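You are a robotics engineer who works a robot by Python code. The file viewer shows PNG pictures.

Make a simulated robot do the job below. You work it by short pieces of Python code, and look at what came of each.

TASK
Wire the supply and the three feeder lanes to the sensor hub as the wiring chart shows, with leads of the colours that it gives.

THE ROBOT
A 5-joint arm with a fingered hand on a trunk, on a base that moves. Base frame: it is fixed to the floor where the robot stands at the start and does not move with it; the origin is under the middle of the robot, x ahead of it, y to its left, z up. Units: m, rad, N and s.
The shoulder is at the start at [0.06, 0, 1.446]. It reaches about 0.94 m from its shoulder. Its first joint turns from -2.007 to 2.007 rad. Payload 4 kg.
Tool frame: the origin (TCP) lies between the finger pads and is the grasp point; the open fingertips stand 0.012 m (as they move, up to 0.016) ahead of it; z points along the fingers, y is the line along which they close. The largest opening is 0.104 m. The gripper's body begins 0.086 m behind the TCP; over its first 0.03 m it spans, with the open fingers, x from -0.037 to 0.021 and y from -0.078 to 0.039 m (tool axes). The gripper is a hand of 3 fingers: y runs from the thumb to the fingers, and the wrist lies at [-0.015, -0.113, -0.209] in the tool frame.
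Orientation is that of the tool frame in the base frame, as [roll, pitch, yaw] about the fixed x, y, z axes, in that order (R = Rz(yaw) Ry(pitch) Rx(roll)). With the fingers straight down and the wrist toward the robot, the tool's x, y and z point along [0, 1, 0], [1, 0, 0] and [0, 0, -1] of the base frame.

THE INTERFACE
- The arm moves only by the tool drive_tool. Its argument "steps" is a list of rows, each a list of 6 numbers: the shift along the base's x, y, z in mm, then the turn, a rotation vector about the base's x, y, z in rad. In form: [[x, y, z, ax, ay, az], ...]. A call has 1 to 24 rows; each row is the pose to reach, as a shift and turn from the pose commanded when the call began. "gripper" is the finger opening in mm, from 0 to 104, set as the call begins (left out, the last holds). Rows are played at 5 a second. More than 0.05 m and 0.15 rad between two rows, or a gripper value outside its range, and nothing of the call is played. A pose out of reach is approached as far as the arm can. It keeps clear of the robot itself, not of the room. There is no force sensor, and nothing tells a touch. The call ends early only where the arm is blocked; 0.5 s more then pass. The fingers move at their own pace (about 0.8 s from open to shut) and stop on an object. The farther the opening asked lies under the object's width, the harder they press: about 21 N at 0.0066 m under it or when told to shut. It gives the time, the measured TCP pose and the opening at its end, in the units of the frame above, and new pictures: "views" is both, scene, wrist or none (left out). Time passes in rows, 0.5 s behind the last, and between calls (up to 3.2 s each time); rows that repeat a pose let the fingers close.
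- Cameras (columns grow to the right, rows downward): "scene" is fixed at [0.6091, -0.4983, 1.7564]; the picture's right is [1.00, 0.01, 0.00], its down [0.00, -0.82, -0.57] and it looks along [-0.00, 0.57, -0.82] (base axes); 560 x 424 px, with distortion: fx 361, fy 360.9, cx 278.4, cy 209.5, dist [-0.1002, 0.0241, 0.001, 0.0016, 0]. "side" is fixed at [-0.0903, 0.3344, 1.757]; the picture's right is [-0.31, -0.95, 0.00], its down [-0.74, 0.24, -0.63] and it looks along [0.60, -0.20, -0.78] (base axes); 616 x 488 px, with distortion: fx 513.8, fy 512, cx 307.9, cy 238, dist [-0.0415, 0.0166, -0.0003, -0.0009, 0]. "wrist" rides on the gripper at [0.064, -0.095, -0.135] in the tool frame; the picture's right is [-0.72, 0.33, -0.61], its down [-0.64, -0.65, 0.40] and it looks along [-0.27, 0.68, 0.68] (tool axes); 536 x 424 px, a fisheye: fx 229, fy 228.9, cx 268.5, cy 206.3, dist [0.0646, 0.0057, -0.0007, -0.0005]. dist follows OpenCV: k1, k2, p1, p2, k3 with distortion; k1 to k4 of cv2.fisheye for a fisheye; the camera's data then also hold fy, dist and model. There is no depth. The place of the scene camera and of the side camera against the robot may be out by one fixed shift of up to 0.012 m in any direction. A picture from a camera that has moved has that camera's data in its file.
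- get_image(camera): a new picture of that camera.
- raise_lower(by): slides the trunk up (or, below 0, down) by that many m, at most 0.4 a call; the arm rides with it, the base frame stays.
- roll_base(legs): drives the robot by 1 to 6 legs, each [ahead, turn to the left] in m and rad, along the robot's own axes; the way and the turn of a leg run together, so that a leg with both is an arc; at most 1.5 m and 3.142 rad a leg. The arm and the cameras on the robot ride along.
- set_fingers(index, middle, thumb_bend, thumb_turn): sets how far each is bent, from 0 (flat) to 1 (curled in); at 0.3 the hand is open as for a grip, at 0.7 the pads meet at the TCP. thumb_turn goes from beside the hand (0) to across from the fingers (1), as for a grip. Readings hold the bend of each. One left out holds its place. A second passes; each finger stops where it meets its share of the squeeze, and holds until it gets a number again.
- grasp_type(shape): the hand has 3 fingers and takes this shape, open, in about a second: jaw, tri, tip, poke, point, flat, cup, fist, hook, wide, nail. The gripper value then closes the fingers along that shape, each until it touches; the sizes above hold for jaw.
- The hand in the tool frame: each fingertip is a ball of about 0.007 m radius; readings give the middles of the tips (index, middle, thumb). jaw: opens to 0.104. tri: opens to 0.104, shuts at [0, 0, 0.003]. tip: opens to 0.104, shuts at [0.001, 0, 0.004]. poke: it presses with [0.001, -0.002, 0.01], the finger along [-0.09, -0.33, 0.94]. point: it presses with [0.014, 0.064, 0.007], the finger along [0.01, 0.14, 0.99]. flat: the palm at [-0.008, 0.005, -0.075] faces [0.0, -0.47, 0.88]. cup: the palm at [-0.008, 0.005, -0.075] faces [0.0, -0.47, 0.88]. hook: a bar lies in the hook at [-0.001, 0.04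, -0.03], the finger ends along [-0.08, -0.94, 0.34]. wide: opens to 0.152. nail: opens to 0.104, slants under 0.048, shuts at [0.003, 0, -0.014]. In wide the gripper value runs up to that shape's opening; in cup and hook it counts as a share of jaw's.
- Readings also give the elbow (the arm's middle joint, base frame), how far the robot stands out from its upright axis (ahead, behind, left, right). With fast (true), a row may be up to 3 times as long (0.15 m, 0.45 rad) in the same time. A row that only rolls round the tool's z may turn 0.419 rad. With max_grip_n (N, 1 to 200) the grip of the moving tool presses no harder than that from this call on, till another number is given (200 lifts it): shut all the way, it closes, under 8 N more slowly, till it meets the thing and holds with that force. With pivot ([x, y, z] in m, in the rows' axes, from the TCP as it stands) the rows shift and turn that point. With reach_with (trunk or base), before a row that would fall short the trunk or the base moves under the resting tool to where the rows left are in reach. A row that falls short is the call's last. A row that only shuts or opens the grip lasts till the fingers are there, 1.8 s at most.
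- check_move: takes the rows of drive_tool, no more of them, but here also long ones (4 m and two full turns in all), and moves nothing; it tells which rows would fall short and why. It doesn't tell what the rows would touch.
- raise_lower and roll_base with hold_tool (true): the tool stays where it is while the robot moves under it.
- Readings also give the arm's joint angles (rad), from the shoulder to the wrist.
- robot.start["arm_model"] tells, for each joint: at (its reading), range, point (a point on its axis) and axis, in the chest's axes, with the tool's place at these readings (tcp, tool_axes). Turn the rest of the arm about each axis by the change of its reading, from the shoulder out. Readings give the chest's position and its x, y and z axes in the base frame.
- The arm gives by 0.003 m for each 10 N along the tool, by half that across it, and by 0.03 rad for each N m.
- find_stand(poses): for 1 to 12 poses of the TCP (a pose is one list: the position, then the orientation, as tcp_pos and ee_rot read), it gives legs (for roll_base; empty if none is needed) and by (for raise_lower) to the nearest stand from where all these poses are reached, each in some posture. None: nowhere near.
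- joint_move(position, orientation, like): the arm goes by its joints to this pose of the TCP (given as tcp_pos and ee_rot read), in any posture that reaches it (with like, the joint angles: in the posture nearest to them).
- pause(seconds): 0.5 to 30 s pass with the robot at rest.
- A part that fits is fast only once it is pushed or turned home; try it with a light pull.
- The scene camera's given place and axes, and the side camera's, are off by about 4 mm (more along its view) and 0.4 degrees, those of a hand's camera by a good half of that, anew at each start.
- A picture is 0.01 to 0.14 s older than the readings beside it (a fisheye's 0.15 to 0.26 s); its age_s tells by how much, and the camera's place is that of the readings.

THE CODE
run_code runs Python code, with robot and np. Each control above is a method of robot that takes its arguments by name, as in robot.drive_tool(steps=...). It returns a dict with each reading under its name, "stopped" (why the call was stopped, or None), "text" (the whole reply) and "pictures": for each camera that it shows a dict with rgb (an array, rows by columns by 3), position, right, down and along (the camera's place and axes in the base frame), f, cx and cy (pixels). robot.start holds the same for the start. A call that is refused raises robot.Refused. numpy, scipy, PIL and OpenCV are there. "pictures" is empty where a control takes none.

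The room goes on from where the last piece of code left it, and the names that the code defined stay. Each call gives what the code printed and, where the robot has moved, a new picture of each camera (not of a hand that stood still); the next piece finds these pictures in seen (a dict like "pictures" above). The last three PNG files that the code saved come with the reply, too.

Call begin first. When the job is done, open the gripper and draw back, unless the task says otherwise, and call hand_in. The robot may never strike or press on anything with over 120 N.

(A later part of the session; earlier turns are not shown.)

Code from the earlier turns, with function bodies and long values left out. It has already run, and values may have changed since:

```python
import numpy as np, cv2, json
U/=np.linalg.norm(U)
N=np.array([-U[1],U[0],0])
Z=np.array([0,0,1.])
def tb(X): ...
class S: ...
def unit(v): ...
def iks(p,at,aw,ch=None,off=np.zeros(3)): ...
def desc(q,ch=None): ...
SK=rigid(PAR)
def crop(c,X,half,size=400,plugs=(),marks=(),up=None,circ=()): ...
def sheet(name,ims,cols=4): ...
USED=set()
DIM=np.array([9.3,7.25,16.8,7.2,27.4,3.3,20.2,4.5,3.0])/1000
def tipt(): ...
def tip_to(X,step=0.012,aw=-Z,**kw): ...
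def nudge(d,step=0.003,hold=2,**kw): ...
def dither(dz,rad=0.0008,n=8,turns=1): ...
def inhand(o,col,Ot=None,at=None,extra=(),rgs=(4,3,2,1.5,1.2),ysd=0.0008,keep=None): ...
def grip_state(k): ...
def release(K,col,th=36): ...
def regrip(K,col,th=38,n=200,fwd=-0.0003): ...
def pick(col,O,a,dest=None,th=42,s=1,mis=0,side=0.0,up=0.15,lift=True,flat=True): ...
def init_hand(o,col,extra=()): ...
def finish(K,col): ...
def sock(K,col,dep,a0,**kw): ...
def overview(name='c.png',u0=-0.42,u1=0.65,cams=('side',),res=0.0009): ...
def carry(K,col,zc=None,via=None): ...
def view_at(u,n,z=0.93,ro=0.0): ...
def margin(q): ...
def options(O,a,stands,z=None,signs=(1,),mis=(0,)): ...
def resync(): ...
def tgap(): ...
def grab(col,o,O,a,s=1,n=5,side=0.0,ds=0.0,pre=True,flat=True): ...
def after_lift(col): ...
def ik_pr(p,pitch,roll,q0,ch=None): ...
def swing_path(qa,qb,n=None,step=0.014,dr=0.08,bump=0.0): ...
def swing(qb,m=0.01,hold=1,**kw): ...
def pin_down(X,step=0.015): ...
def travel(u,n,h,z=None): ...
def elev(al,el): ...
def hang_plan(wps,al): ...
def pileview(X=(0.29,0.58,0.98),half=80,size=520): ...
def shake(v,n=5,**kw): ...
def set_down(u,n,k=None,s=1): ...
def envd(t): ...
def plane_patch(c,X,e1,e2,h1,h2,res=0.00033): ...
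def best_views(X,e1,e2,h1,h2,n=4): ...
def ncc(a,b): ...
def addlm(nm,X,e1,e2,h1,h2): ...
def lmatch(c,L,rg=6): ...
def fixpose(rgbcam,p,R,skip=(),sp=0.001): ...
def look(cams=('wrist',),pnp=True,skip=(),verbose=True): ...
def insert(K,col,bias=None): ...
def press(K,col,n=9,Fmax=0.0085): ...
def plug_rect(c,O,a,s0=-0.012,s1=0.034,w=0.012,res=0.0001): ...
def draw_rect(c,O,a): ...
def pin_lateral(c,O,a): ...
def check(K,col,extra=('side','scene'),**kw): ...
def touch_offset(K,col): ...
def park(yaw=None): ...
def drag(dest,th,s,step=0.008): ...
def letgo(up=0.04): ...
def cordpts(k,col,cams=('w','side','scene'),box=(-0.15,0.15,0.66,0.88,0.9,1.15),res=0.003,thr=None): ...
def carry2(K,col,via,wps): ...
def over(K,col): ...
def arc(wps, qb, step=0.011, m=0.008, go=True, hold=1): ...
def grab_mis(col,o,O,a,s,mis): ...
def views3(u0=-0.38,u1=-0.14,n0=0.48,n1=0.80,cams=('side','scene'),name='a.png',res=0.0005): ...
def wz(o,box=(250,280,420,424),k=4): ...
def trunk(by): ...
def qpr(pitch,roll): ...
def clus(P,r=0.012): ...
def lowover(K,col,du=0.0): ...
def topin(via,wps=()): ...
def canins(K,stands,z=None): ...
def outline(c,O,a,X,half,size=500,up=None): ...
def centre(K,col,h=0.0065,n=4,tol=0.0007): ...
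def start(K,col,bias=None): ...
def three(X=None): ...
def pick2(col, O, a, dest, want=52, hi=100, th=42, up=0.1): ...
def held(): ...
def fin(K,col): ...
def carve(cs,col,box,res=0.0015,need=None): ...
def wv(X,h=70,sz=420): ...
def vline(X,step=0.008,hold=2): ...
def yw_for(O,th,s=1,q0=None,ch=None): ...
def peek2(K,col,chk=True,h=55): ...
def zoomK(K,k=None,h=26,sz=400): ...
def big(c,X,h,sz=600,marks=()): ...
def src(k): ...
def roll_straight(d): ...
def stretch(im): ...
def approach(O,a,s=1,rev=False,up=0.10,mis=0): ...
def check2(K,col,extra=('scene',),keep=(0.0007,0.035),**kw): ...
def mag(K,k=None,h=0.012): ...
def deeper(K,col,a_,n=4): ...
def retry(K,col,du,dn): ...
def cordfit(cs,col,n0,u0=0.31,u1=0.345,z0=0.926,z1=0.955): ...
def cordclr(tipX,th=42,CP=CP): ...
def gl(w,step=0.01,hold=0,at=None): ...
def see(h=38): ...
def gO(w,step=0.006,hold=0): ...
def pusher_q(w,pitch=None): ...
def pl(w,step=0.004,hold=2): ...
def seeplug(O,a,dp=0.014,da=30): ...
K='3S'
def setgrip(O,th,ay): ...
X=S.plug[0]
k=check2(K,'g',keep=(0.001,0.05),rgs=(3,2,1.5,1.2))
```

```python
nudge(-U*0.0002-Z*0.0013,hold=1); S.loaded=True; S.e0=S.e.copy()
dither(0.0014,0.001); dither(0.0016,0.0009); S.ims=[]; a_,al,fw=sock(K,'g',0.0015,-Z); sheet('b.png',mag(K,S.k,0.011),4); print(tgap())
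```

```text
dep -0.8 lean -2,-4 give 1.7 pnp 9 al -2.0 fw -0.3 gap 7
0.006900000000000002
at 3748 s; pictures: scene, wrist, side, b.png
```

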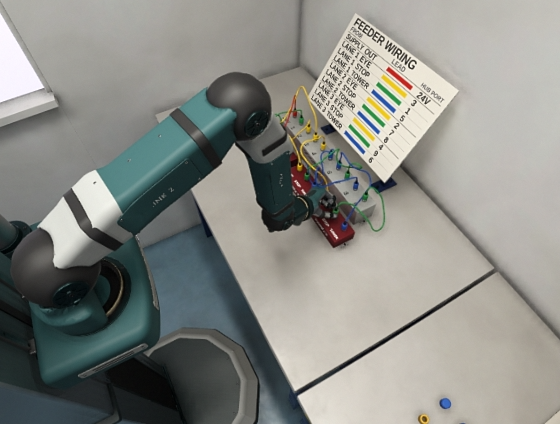

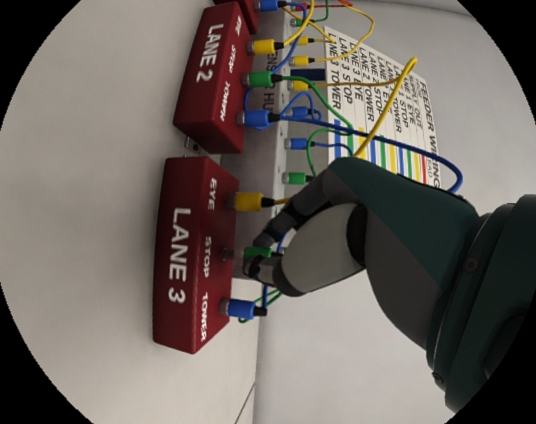

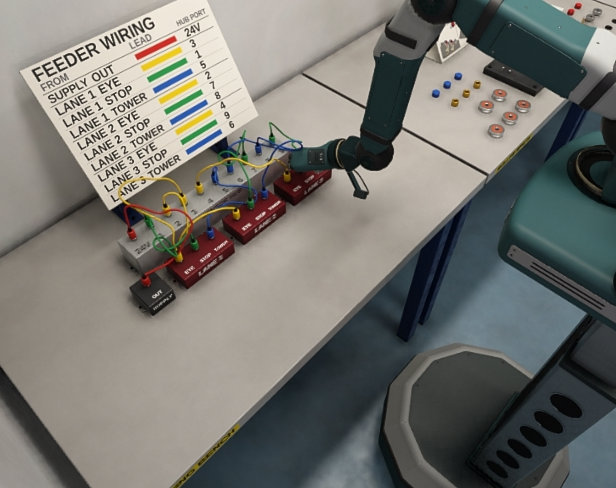

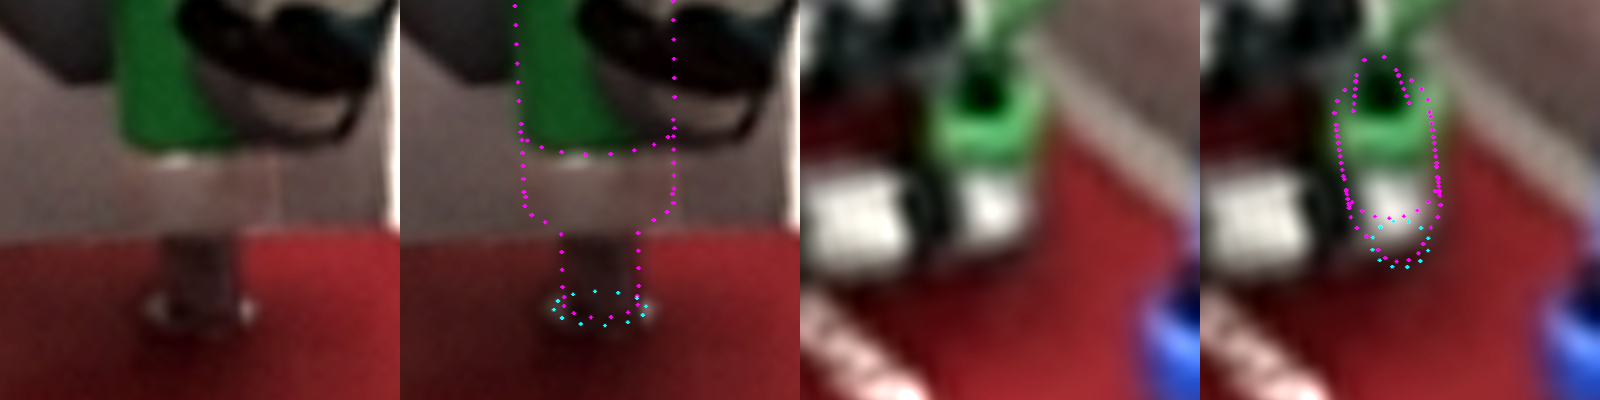

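```python
d=touch_offset(K,'g'); print(np.round(tb(d)*1000,2)); k=S.k; P_=S.plug
O_,a_=inhand(k,'g',extra=('scene',),keep=(0.003,0.08),rgs=(3,2,1.5,1.2)); print(np.round(tb(O_+a_*DIM[4]-SK[K])*1000,1),np.round(tb(a_),3))
sheet('a.png',[stretch(crop(k['w'],SK[K]+Z*0.005,13,520,up=Z)),stretch(crop(k['w'],SK[K]+Z*0.005,13,520,[S.plug],up=Z,circ=[(SK[K],0.0045)])),stretch(crop(k['scene'],SK[K]+Z*0.012,9,520,[S.plug],up=Z,circ=[(SK[K],0.0045)]))],3)
```

```text
[0.05 0.13 0.  ]
inhand O [-0.9 -0.9  2.3] th 38.1 ay -8.4 tip [15.8 -4.9 23.6] fwd -0.1 gap 0.0073 {'rms': 0.21, 'n': [27, 32], 'sd': array([0.29, 0.19, 0.18])}
[0.4 0.3 0.7] [ 0.053  0.071 -0.996]
at 3748 s; pictures: a.png
```

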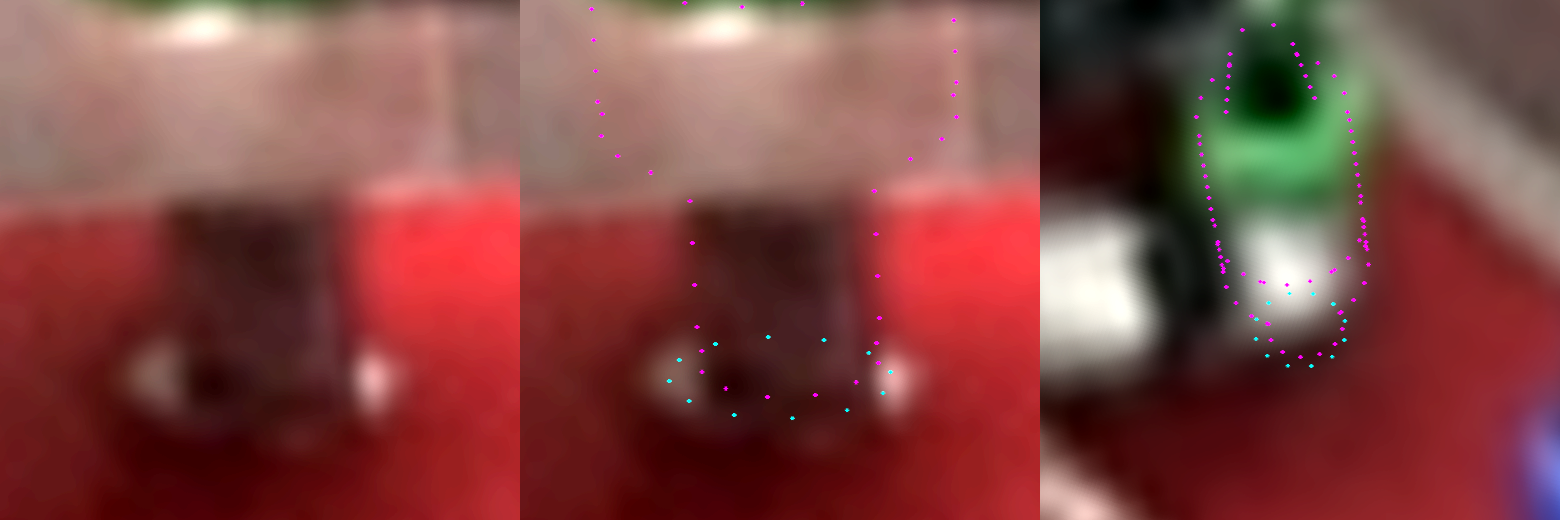

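```python
nudge(Z*0.0035,hold=2); S.loaded=False
k=check2(K,'g',keep=(0.002,0.06),rgs=(3,2,1.5,1.2))
tip_to(SK[K]+Z*0.0025-S.e-U*0.0003-N*0.0004,0.003,chk=0.001,hold=3)
k=check2(K,'g',keep=(0.001,0.04),rgs=(3,2,1.5,1.2)); print(tgap())
sheet('a.png',[stretch(crop(k['w'],SK[K]+Z*0.005,13,520,up=Z)),stretch(crop(k['w'],SK[K]+Z*0.005,13,520,[S.plug],up=Z,circ=[(SK[K],0.0045)])),stretch(crop(k['scene'],SK[K]+Z*0.012,9,520,[S.plug],up=Z,circ=[(SK[K],0.0045)]))],3)
```

```text
pnp 11 bad ['t7'] true-cmd [-2.   1.   1.7]
inhand O [-0.2 -1.2  3.3] th 38.4 ay -4.8 tip [16.7 -3.5 24.7] fwd 0.7 gap 0.0072 {'rms': 0.24, 'n': [34, 32], 'sd': array([0.28, 0.18, 0.16])}
  tip-socket [-0.9  1.3  3.2] axis [ 0.002  0.11  -0.994]
pnp 11 bad [] true-cmd [-1.2  1.2  0.2]
inhand O [-0.6 -1.5  3.5] th 39.1 ay -5.0 tip [16.6 -3.8 24.7] fwd 0.6 gap 0.0072 {'rms': 0.23, 'n': [30, 31], 'sd': array([0.26, 0.18, 0.18])}
  tip-socket [ 0.8 -0.4  1. ] axis [-0.004 -0.011 -1.   ]
0.007600000000000001
at 3753 s; pictures: scene, wrist, side, a.png
```

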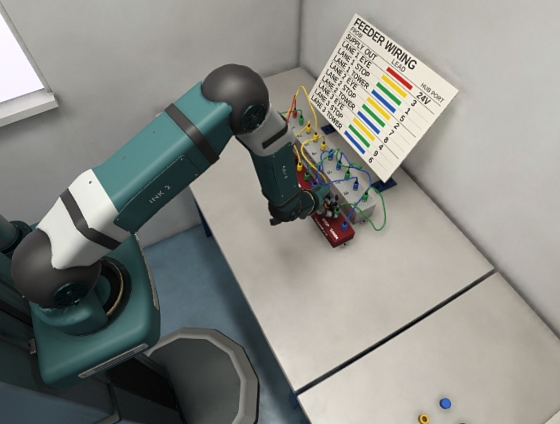

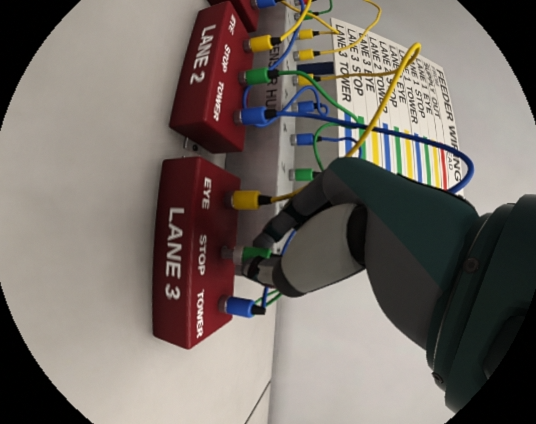

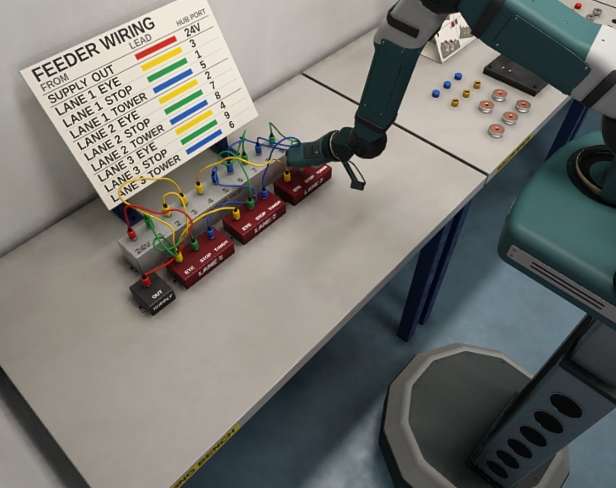

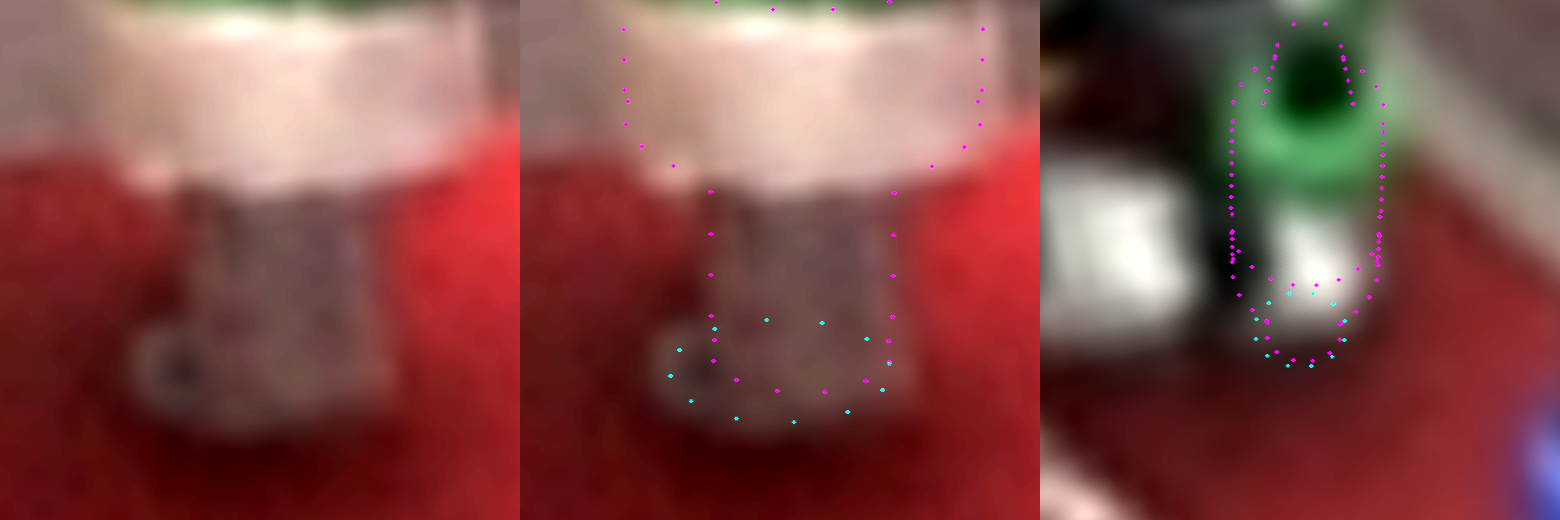

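```python
nudge(-U*0.001+Z*0.0003,hold=3); k=check2(K,'g',keep=(0.001,0.04),rgs=(3,2,1.5,1.2)); im0=stretch(crop(k['w'],SK[K]+Z*0.005,13,400,up=Z))
S.loaded=True; S.e0=S.e.copy()
dither(0.0012,0.0007); dither(0.0014,0.0007); S.ims=[]; a_,al,fw=sock(K,'g',0.0012,-Z); sheet('b.png',[im0,stretch(crop(S.k['w'],SK[K]+Z*0.005,13,400,up=Z))]+mag(K,S.k,0.011)[1::2],4); print(tgap())
```

```text
pnp 11 bad ['t7'] true-cmd [-1.7  1.1  0.5]
inhand O [-0.5 -1.7  3.6] th 39.3 ay -5.6 tip [16.8 -4.4 24.7] fwd 1.0 gap 0.0072 {'rms': 0.23, 'n': [35, 28], 'sd': array([0.26, 0.16, 0.17])}
  tip-socket [-0.3 -1.   1.4] axis [-0.001 -0.023 -1.   ]
 dep -0.6 lean -0,-2 give 1.2 pnp 12 al -1.6 fw 0.5 gap 7
0.007299999999999999
at 3759 s; pictures: scene, wrist, side, b.png
```

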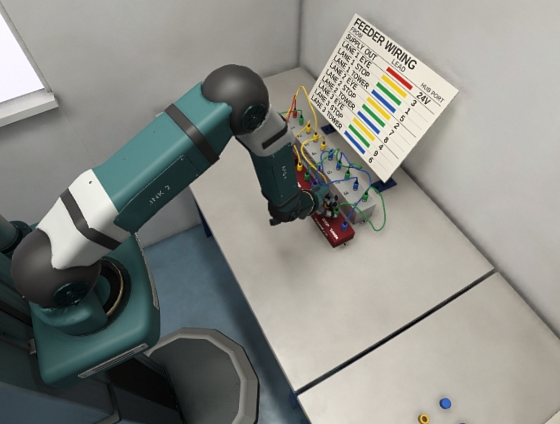

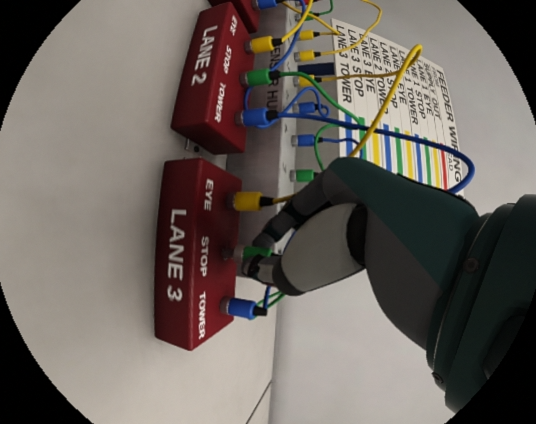

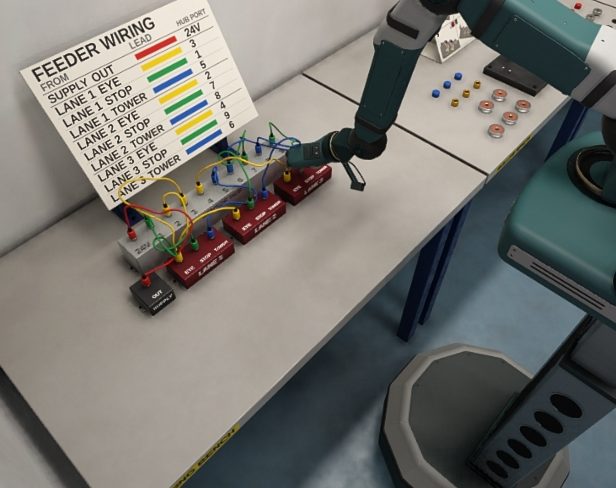

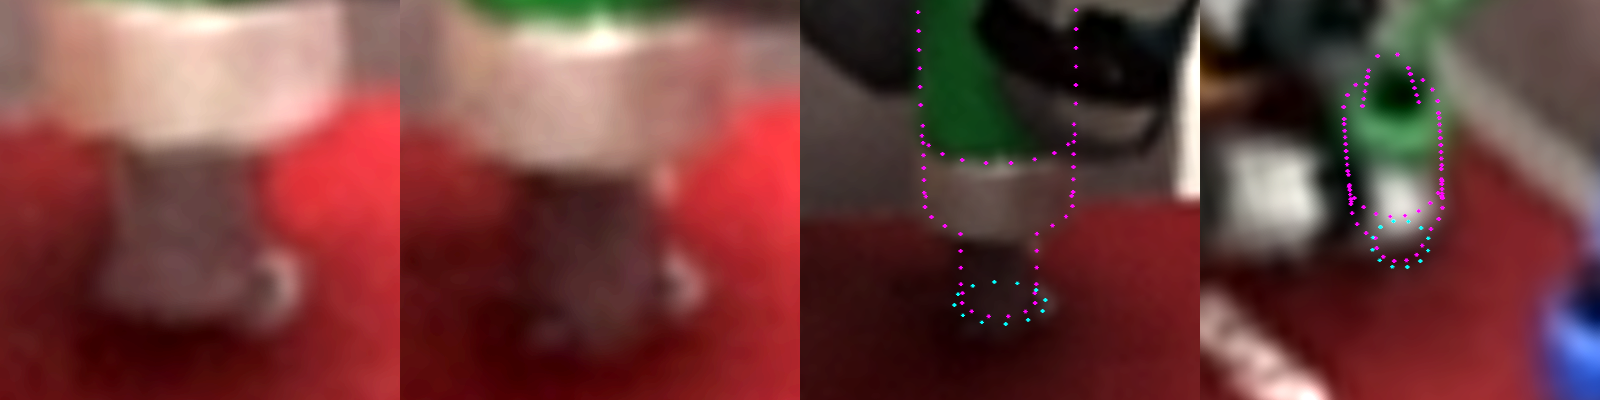

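```python
nudge(Z*0.003,hold=1); S.loaded=False; nudge(U*0.0005+N*0.0019,hold=3)
k=check2(K,'g',keep=(0.002,0.05),rgs=(3,2,1.5,1.2)); print(tgap())
sheet('a.png',[stretch(crop(k['w'],SK[K]+Z*0.005,13,520,up=Z)),stretch(crop(k['w'],SK[K]+Z*0.005,13,520,[S.plug],up=Z,circ=[(SK[K],0.0045)])),stretch(crop(k['scene'],SK[K]+Z*0.012,9,520,[S.plug],up=Z,circ=[(SK[K],0.0045)]))],3)
```

```text
pnp 11 bad [] true-cmd [-2.5  0.9  0.2]
inhand O [ 0.2 -1.7  3.6] th 40.7 ay -3.6 tip [18.  -3.4 24.3] fwd 0.6 gap 0.0068 {'rms': 0.23, 'n': [35, 28], 'sd': array([0.32, 0.19, 0.2 ])}
  tip-socket [-2.2  0.5  1.1] axis [-0.042 -0.017 -0.999]
0.008600000000000002
at 3761 s; pictures: scene, wrist, side, a.png
```

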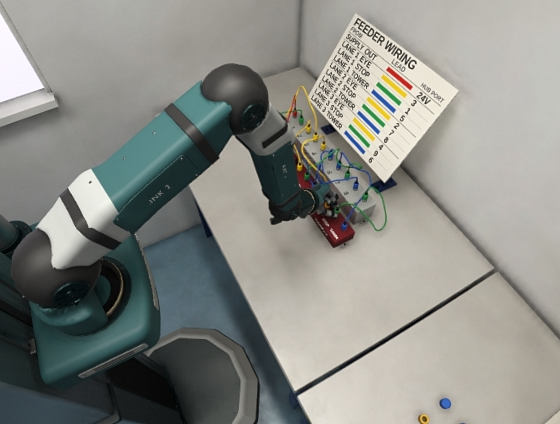

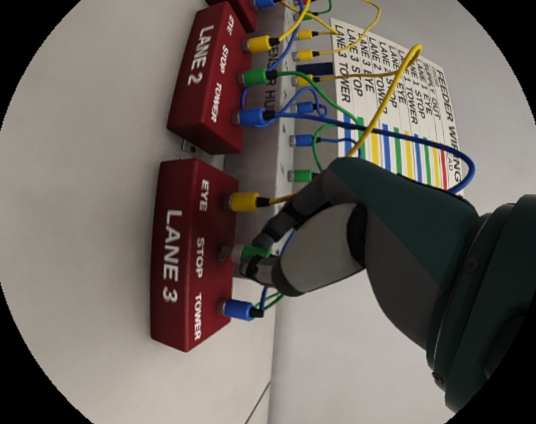

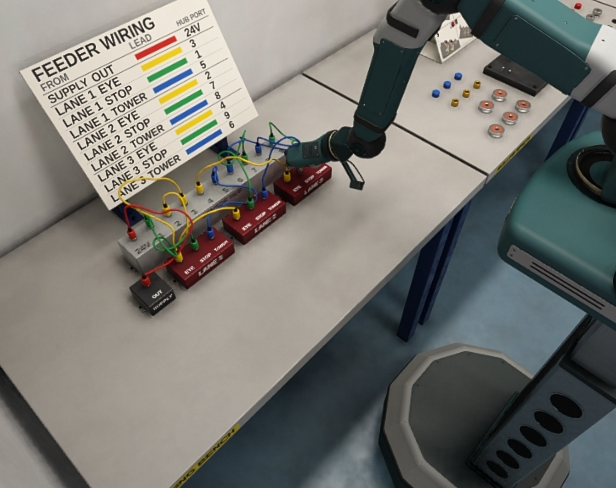

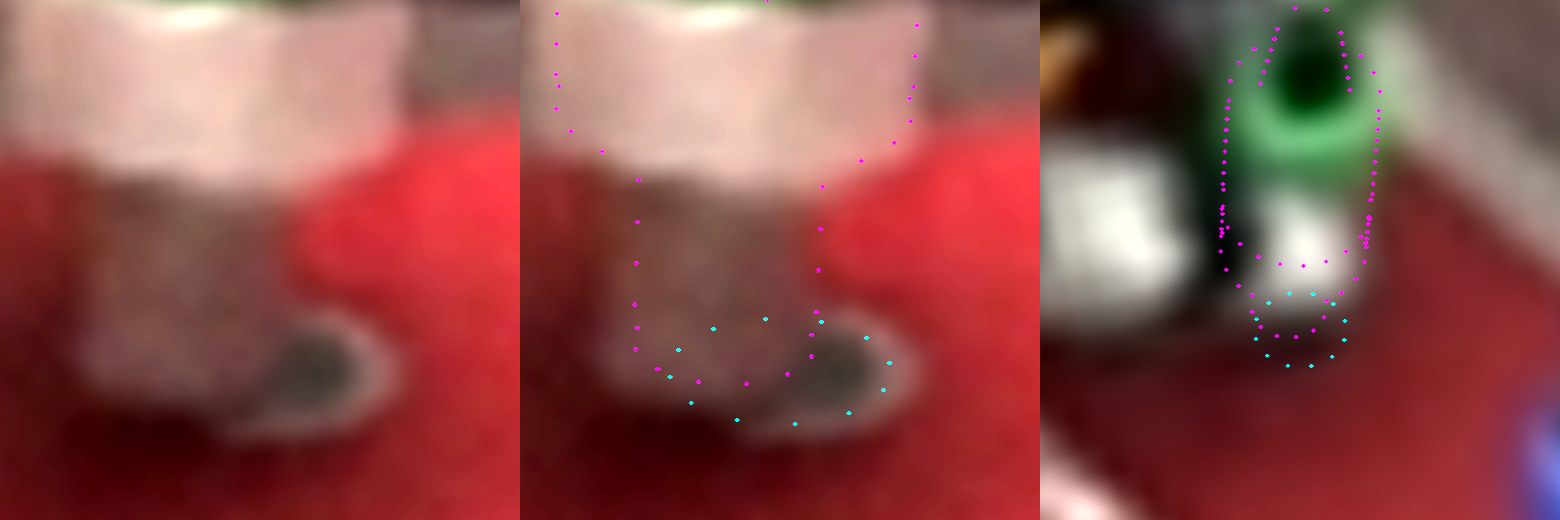

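```python
nudge(U*0.0023+N*0.0005+Z*0.0005,hold=3)
k=check2(K,'g',keep=(0.001,0.04),rgs=(3,2,1.5,1.2)); print(tgap())
sheet('a.png',[stretch(crop(k['w'],SK[K]+Z*0.005,13,520,up=Z)),stretch(crop(k['w'],SK[K]+Z*0.005,13,520,[S.plug],up=Z,circ=[(SK[K],0.0045)])),stretch(crop(k['scene'],SK[K]+Z*0.012,9,520,[S.plug],up=Z,circ=[(SK[K],0.0045)]))],3)
```

```text
pnp 10 bad ['t6'] true-cmd [-1.8 -0.   0.3]
inhand O [ 0.3 -1.7  3.5] th 40.7 ay -3.3 tip [18.1 -3.3 24.3] fwd 0.5 gap 0.0068 {'rms': 0.23, 'n': [34, 32], 'sd': array([0.27, 0.16, 0.17])}
  tip-socket [0.7 0.1 1.8] axis [-0.044 -0.013 -0.999]
0.008600000000000002
at 3763 s; pictures: scene, wrist, side, a.png
```

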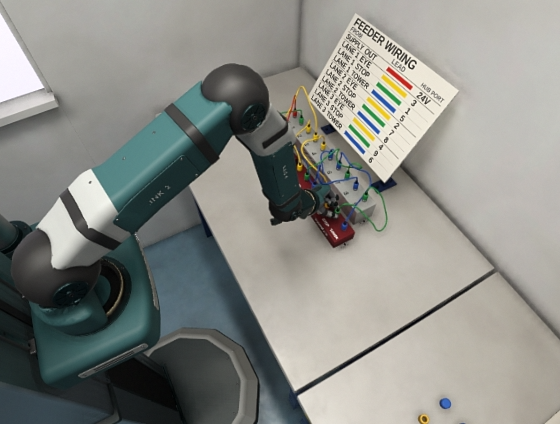

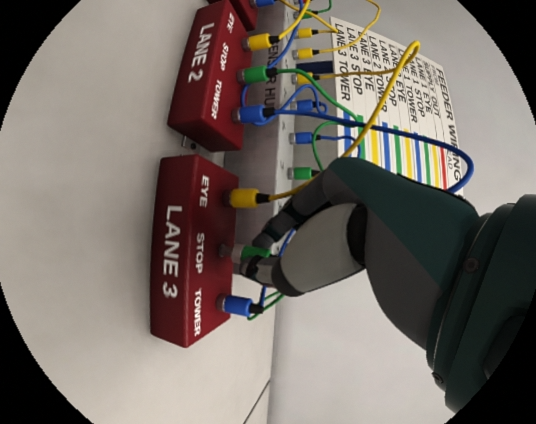

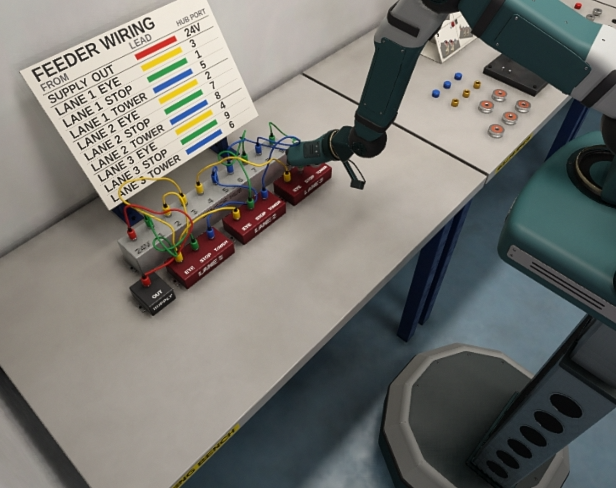

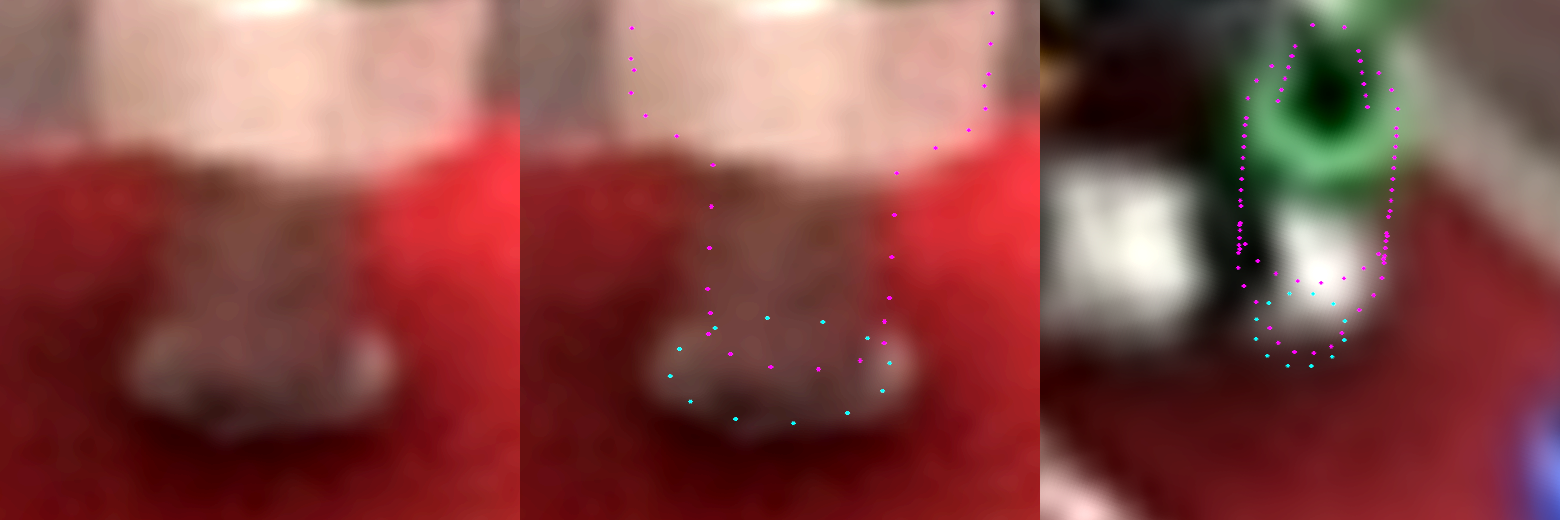

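```python
nudge(N*0.0008-Z*0.0005,hold=2); S.loaded=True; S.e0=S.e.copy()
dither(0.0013,0.0007); dither(0.0015,0.0007); S.ims=[]; a_,al,fw=sock(K,'g',0.0012,-Z); sheet('b.png',[stretch(crop(S.k['w'],SK[K]+Z*0.005,13,400,up=Z))]+mag(K,S.k,0.011)[1::2],4); print(tgap())
```

```text
dep 0.3 lean 5,2 give 0.6 pnp 10 al -1.7 fw -0.4 gap 7
0.008499999999999999
at 3768 s; pictures: scene, wrist, side, b.png
```

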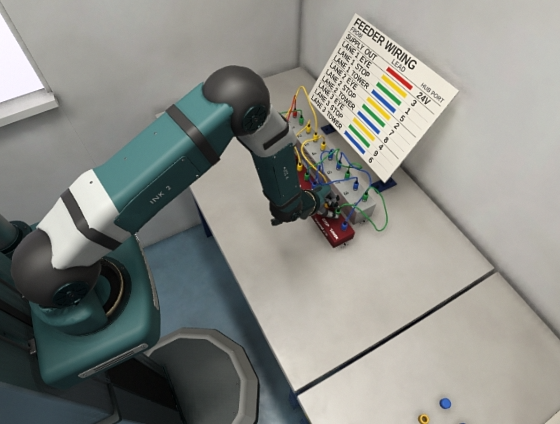

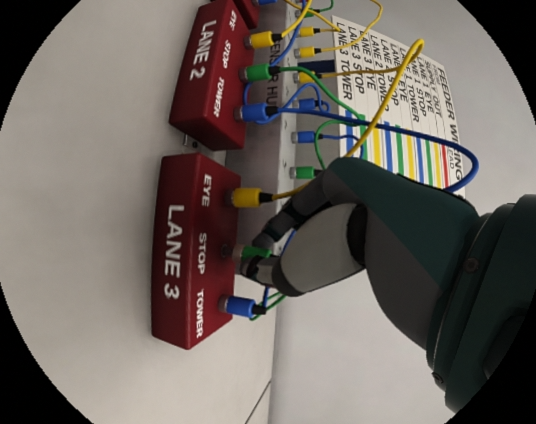

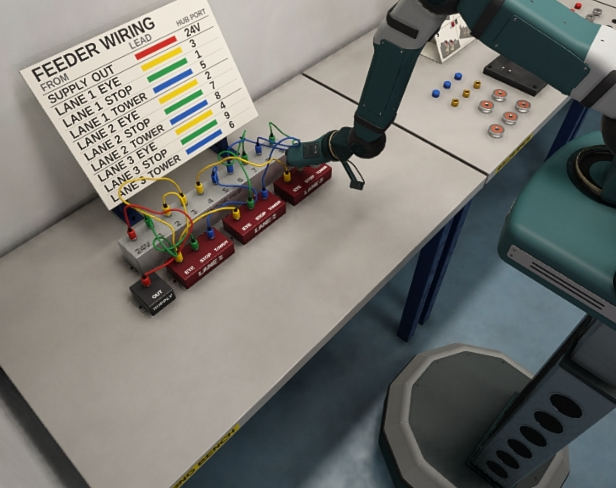

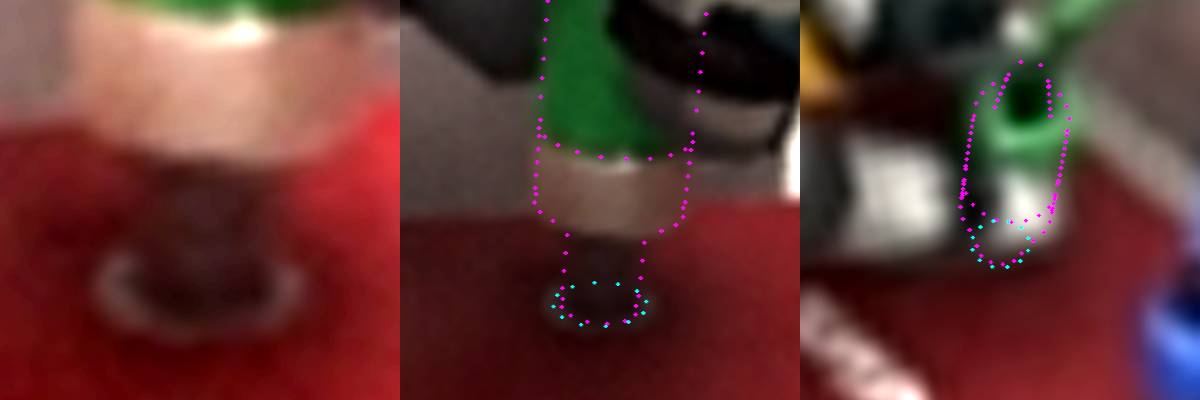

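```python
a_=deeper(K,'g',a_,n=2); print(S.dep,tgap())
```

```text
dep 1.3 lean 4,1 give 0.6 pnp 11 al -1.4 fw -0.4 gap 8
 dep 1.9 lean 0,4 give 1.1 pnp 10 al -1.4 fw -0.3 gap 6
0.0019250631106084194 0.007299999999999999
at 3775 s; pictures: scene, wrist, side, a.png
```

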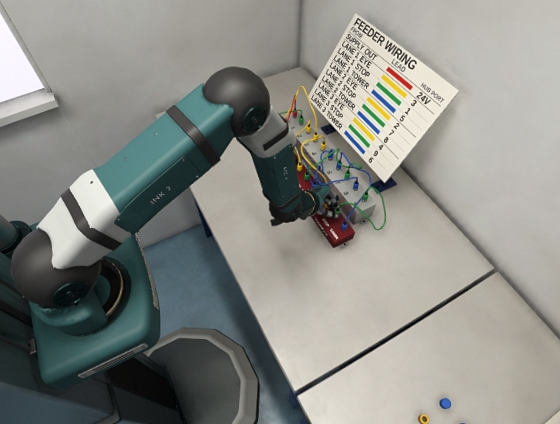

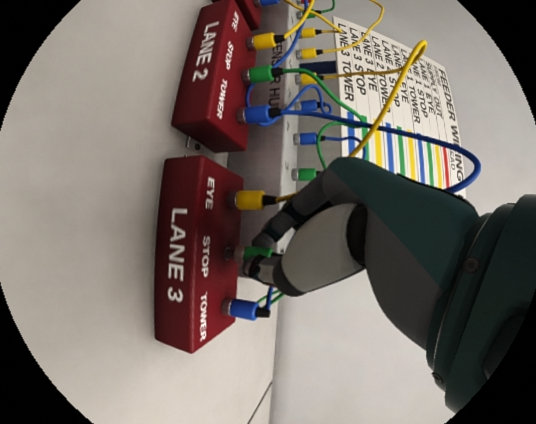

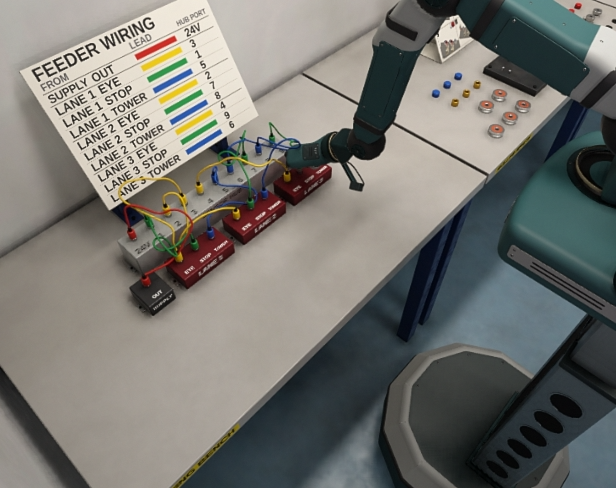

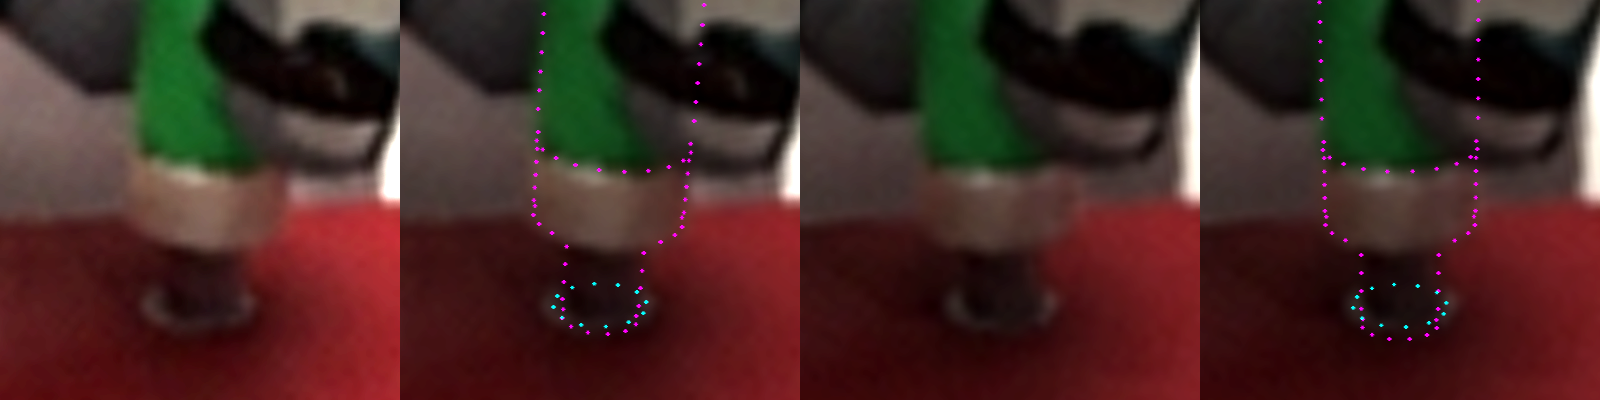

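```python
a_=deeper(K,'g',a_,n=3); print(S.dep,tgap())
```

```text
dep 3.2 lean 2,2 give 1.4 pnp 11 al -1.9 fw 0.4 gap 6
 dep 3.7 lean -5,2 give 2.6 pnp 11 al -2.8 fw -0.4 gap 6
0.0037077315803696435 0.004399999999999999
at 3781 s; pictures: scene, wrist, side, a.png
```

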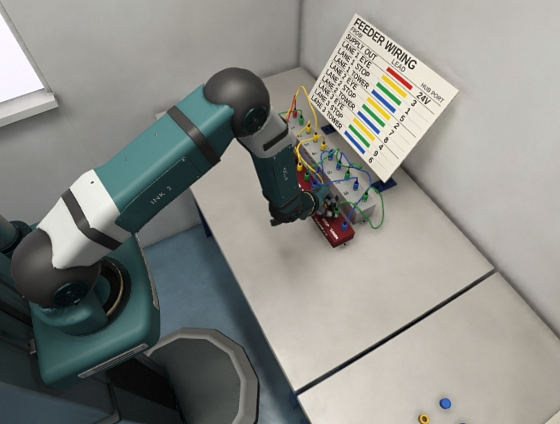

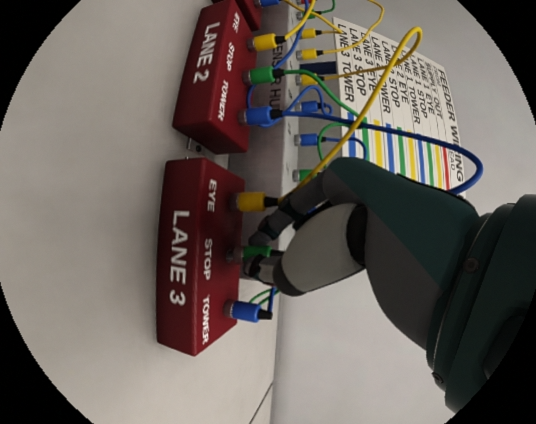

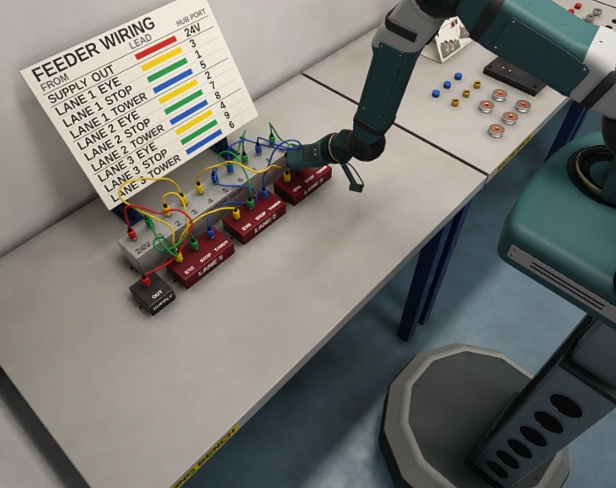

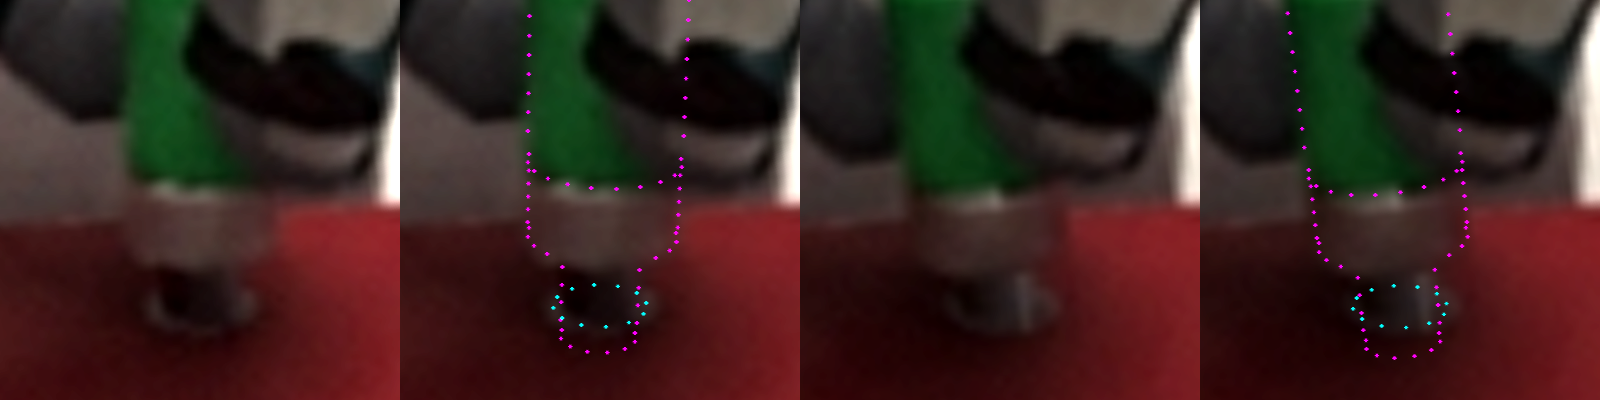

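```python
nudge(U*0.0013-N*0.0003,hold=0); dither(0.0007,0.0004); a_,al,fw=sock(K,'g',S.dep+0.0005,a_,rgs=(4,3,2,1.5,1.2)); S.loaded=False
S.ims=[]; release(K,'g'); assert S.dep>0.002
sheet('a.png',mag(K,S.k,0.011),4)
```

```text
dep 4.2 lean -3,4 give 2.9 pnp 11 al -3.0 fw 0.5 gap 6
 dep 3.4 lean 3,-1 give -0.2 pnp 12 al 17.4 fw -0.1 gap 27
at 3788 s; pictures: scene, wrist, side, a.png
```

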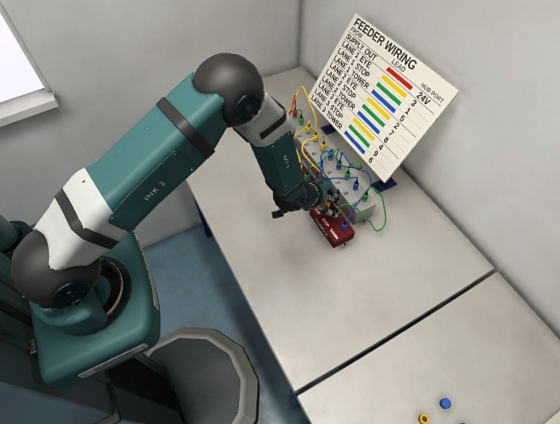

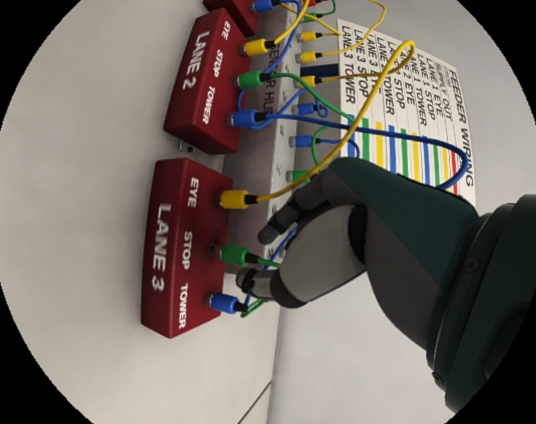

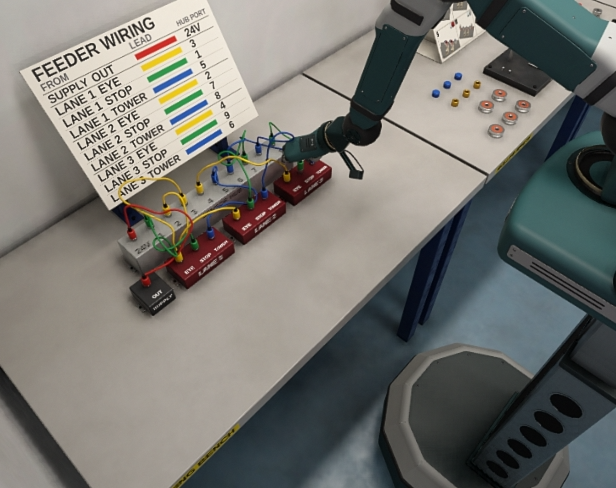

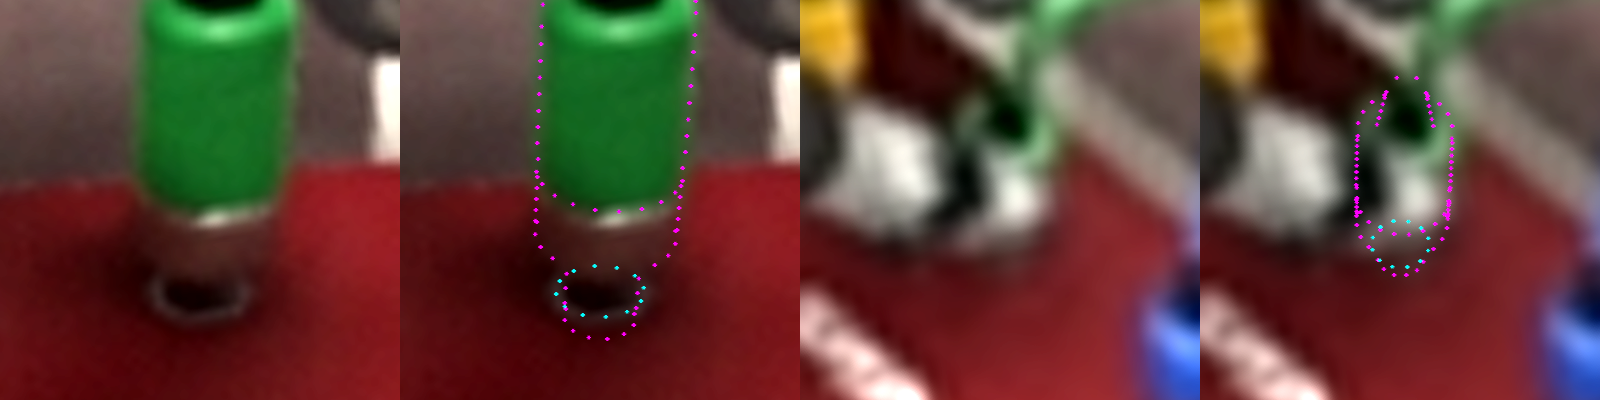

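```python
S.ims=[]
regrip(K,'g',th=37); press(K,'g'); release(K,'g'); print(S.dep)
sheet('b.png',S.ims[-7:],7); sheet('a.png',mag(K,S.k,0.011),4)
```

```text
dep 3.3 lean 3,-2 give 0.2 pnp 11 al 3.1 fw -1.4 gap 27
 dep 3.5 lean 3,-2 give 0.2 pnp 11 al 2.8 fw -2.0 gap 27
shut gap 0.0079
 dep 3.6 lean 4,-2 give 0.2 pnp 11 al 2.7 fw -0.5 gap 8
 dep 4.0 lean 3,0 give 1.7 pnp 11 al 2.4 fw -0.1 gap 8
 dep 4.1 lean 1,-0 give 2.8 pnp 10 al 2.2 fw -0.6 gap 8
 dep 5.0 lean -1,1 give 3.7 pnp 12 al 1.4 fw -1.1 gap 6
 dep 5.4 lean -1,2 give 5.0 pnp 11 al 1.2 fw -1.1 gap 6
 dep 8.5 lean -1,0 give 3.8 pnp 10 al 1.1 fw -1.5 gap 6
 dep 9.6 lean 0,1 give 4.4 pnp 10 al 0.9 fw -1.4 gap 5
 dep 9.9 lean 0,1 give 6.1 pnp 10 al 0.9 fw -1.0 gap 6
 dep 9.8 lean 0,-1 give 0.8 pnp 12 al 24.4 fw -1.8 gap 26
0.00982467975348604
at 3820 s; pictures: scene, wrist, side, b.png, a.png
```

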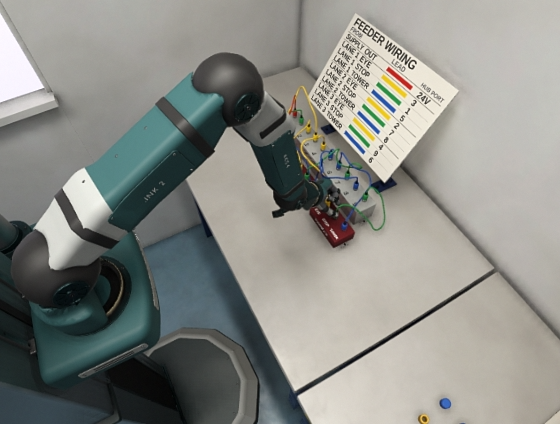

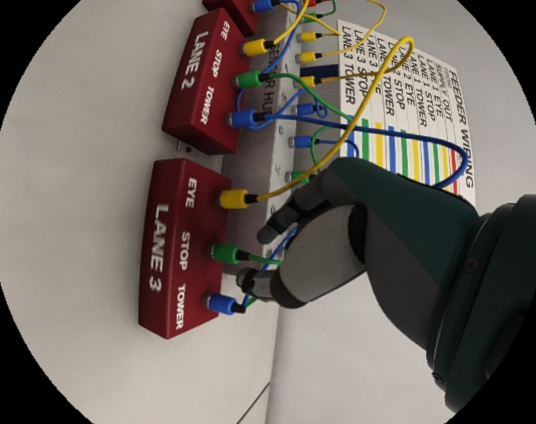

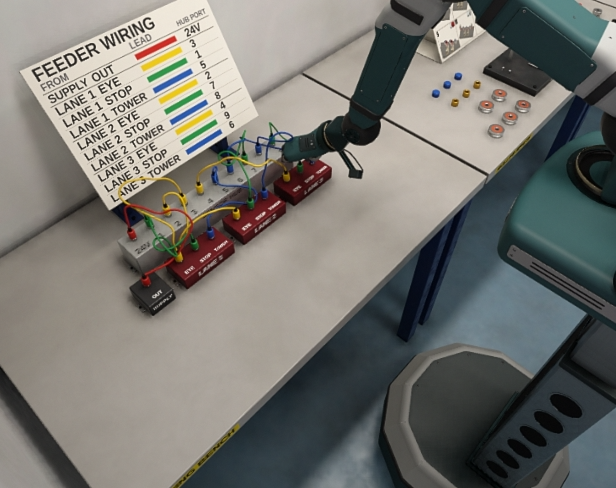

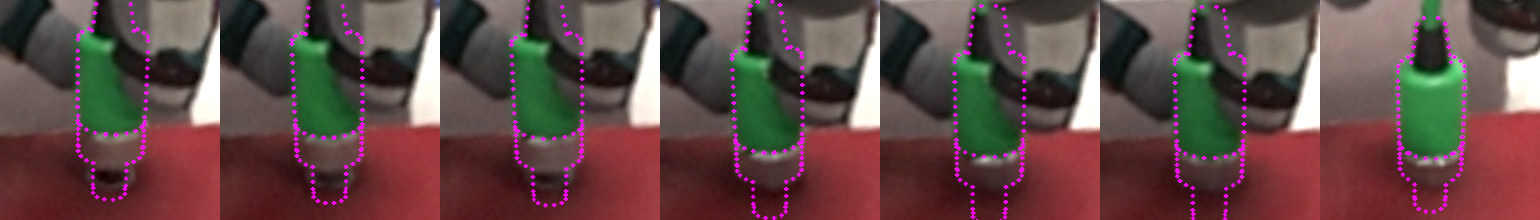

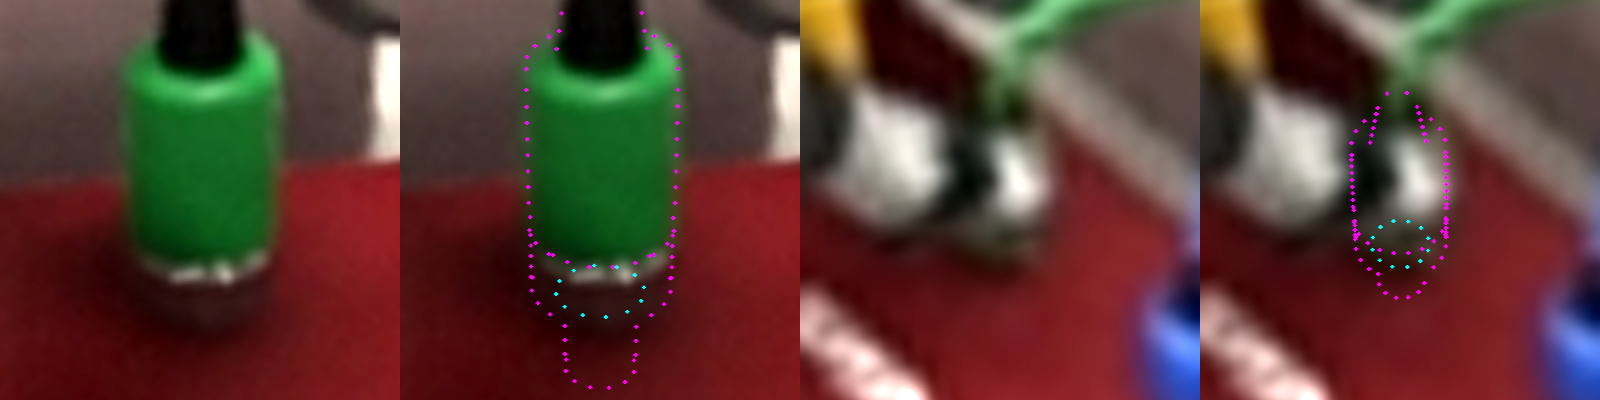

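```python
USED.add('3S')
nudge(Z*0.003-N*0.03-U*0.002,step=0.007,hold=0); nudge(-N*0.045+Z*0.003,step=0.008,hold=2); S.K=None
VW=[look(('wrist','side','scene'))]
print(np.round(tb(S.pc),3),np.round(tb(VW[0]['w']['position']),3))
sheet('a.png',three((0.33,0.72,0.96)),3)
```

```text
pnp 10 bad [] true-cmd [-1.1  0.9 -0.7]
[0.31  0.627 0.948] [0.295 0.468 1.019]
at 3824 s; pictures: scene, wrist, side, a.png
```

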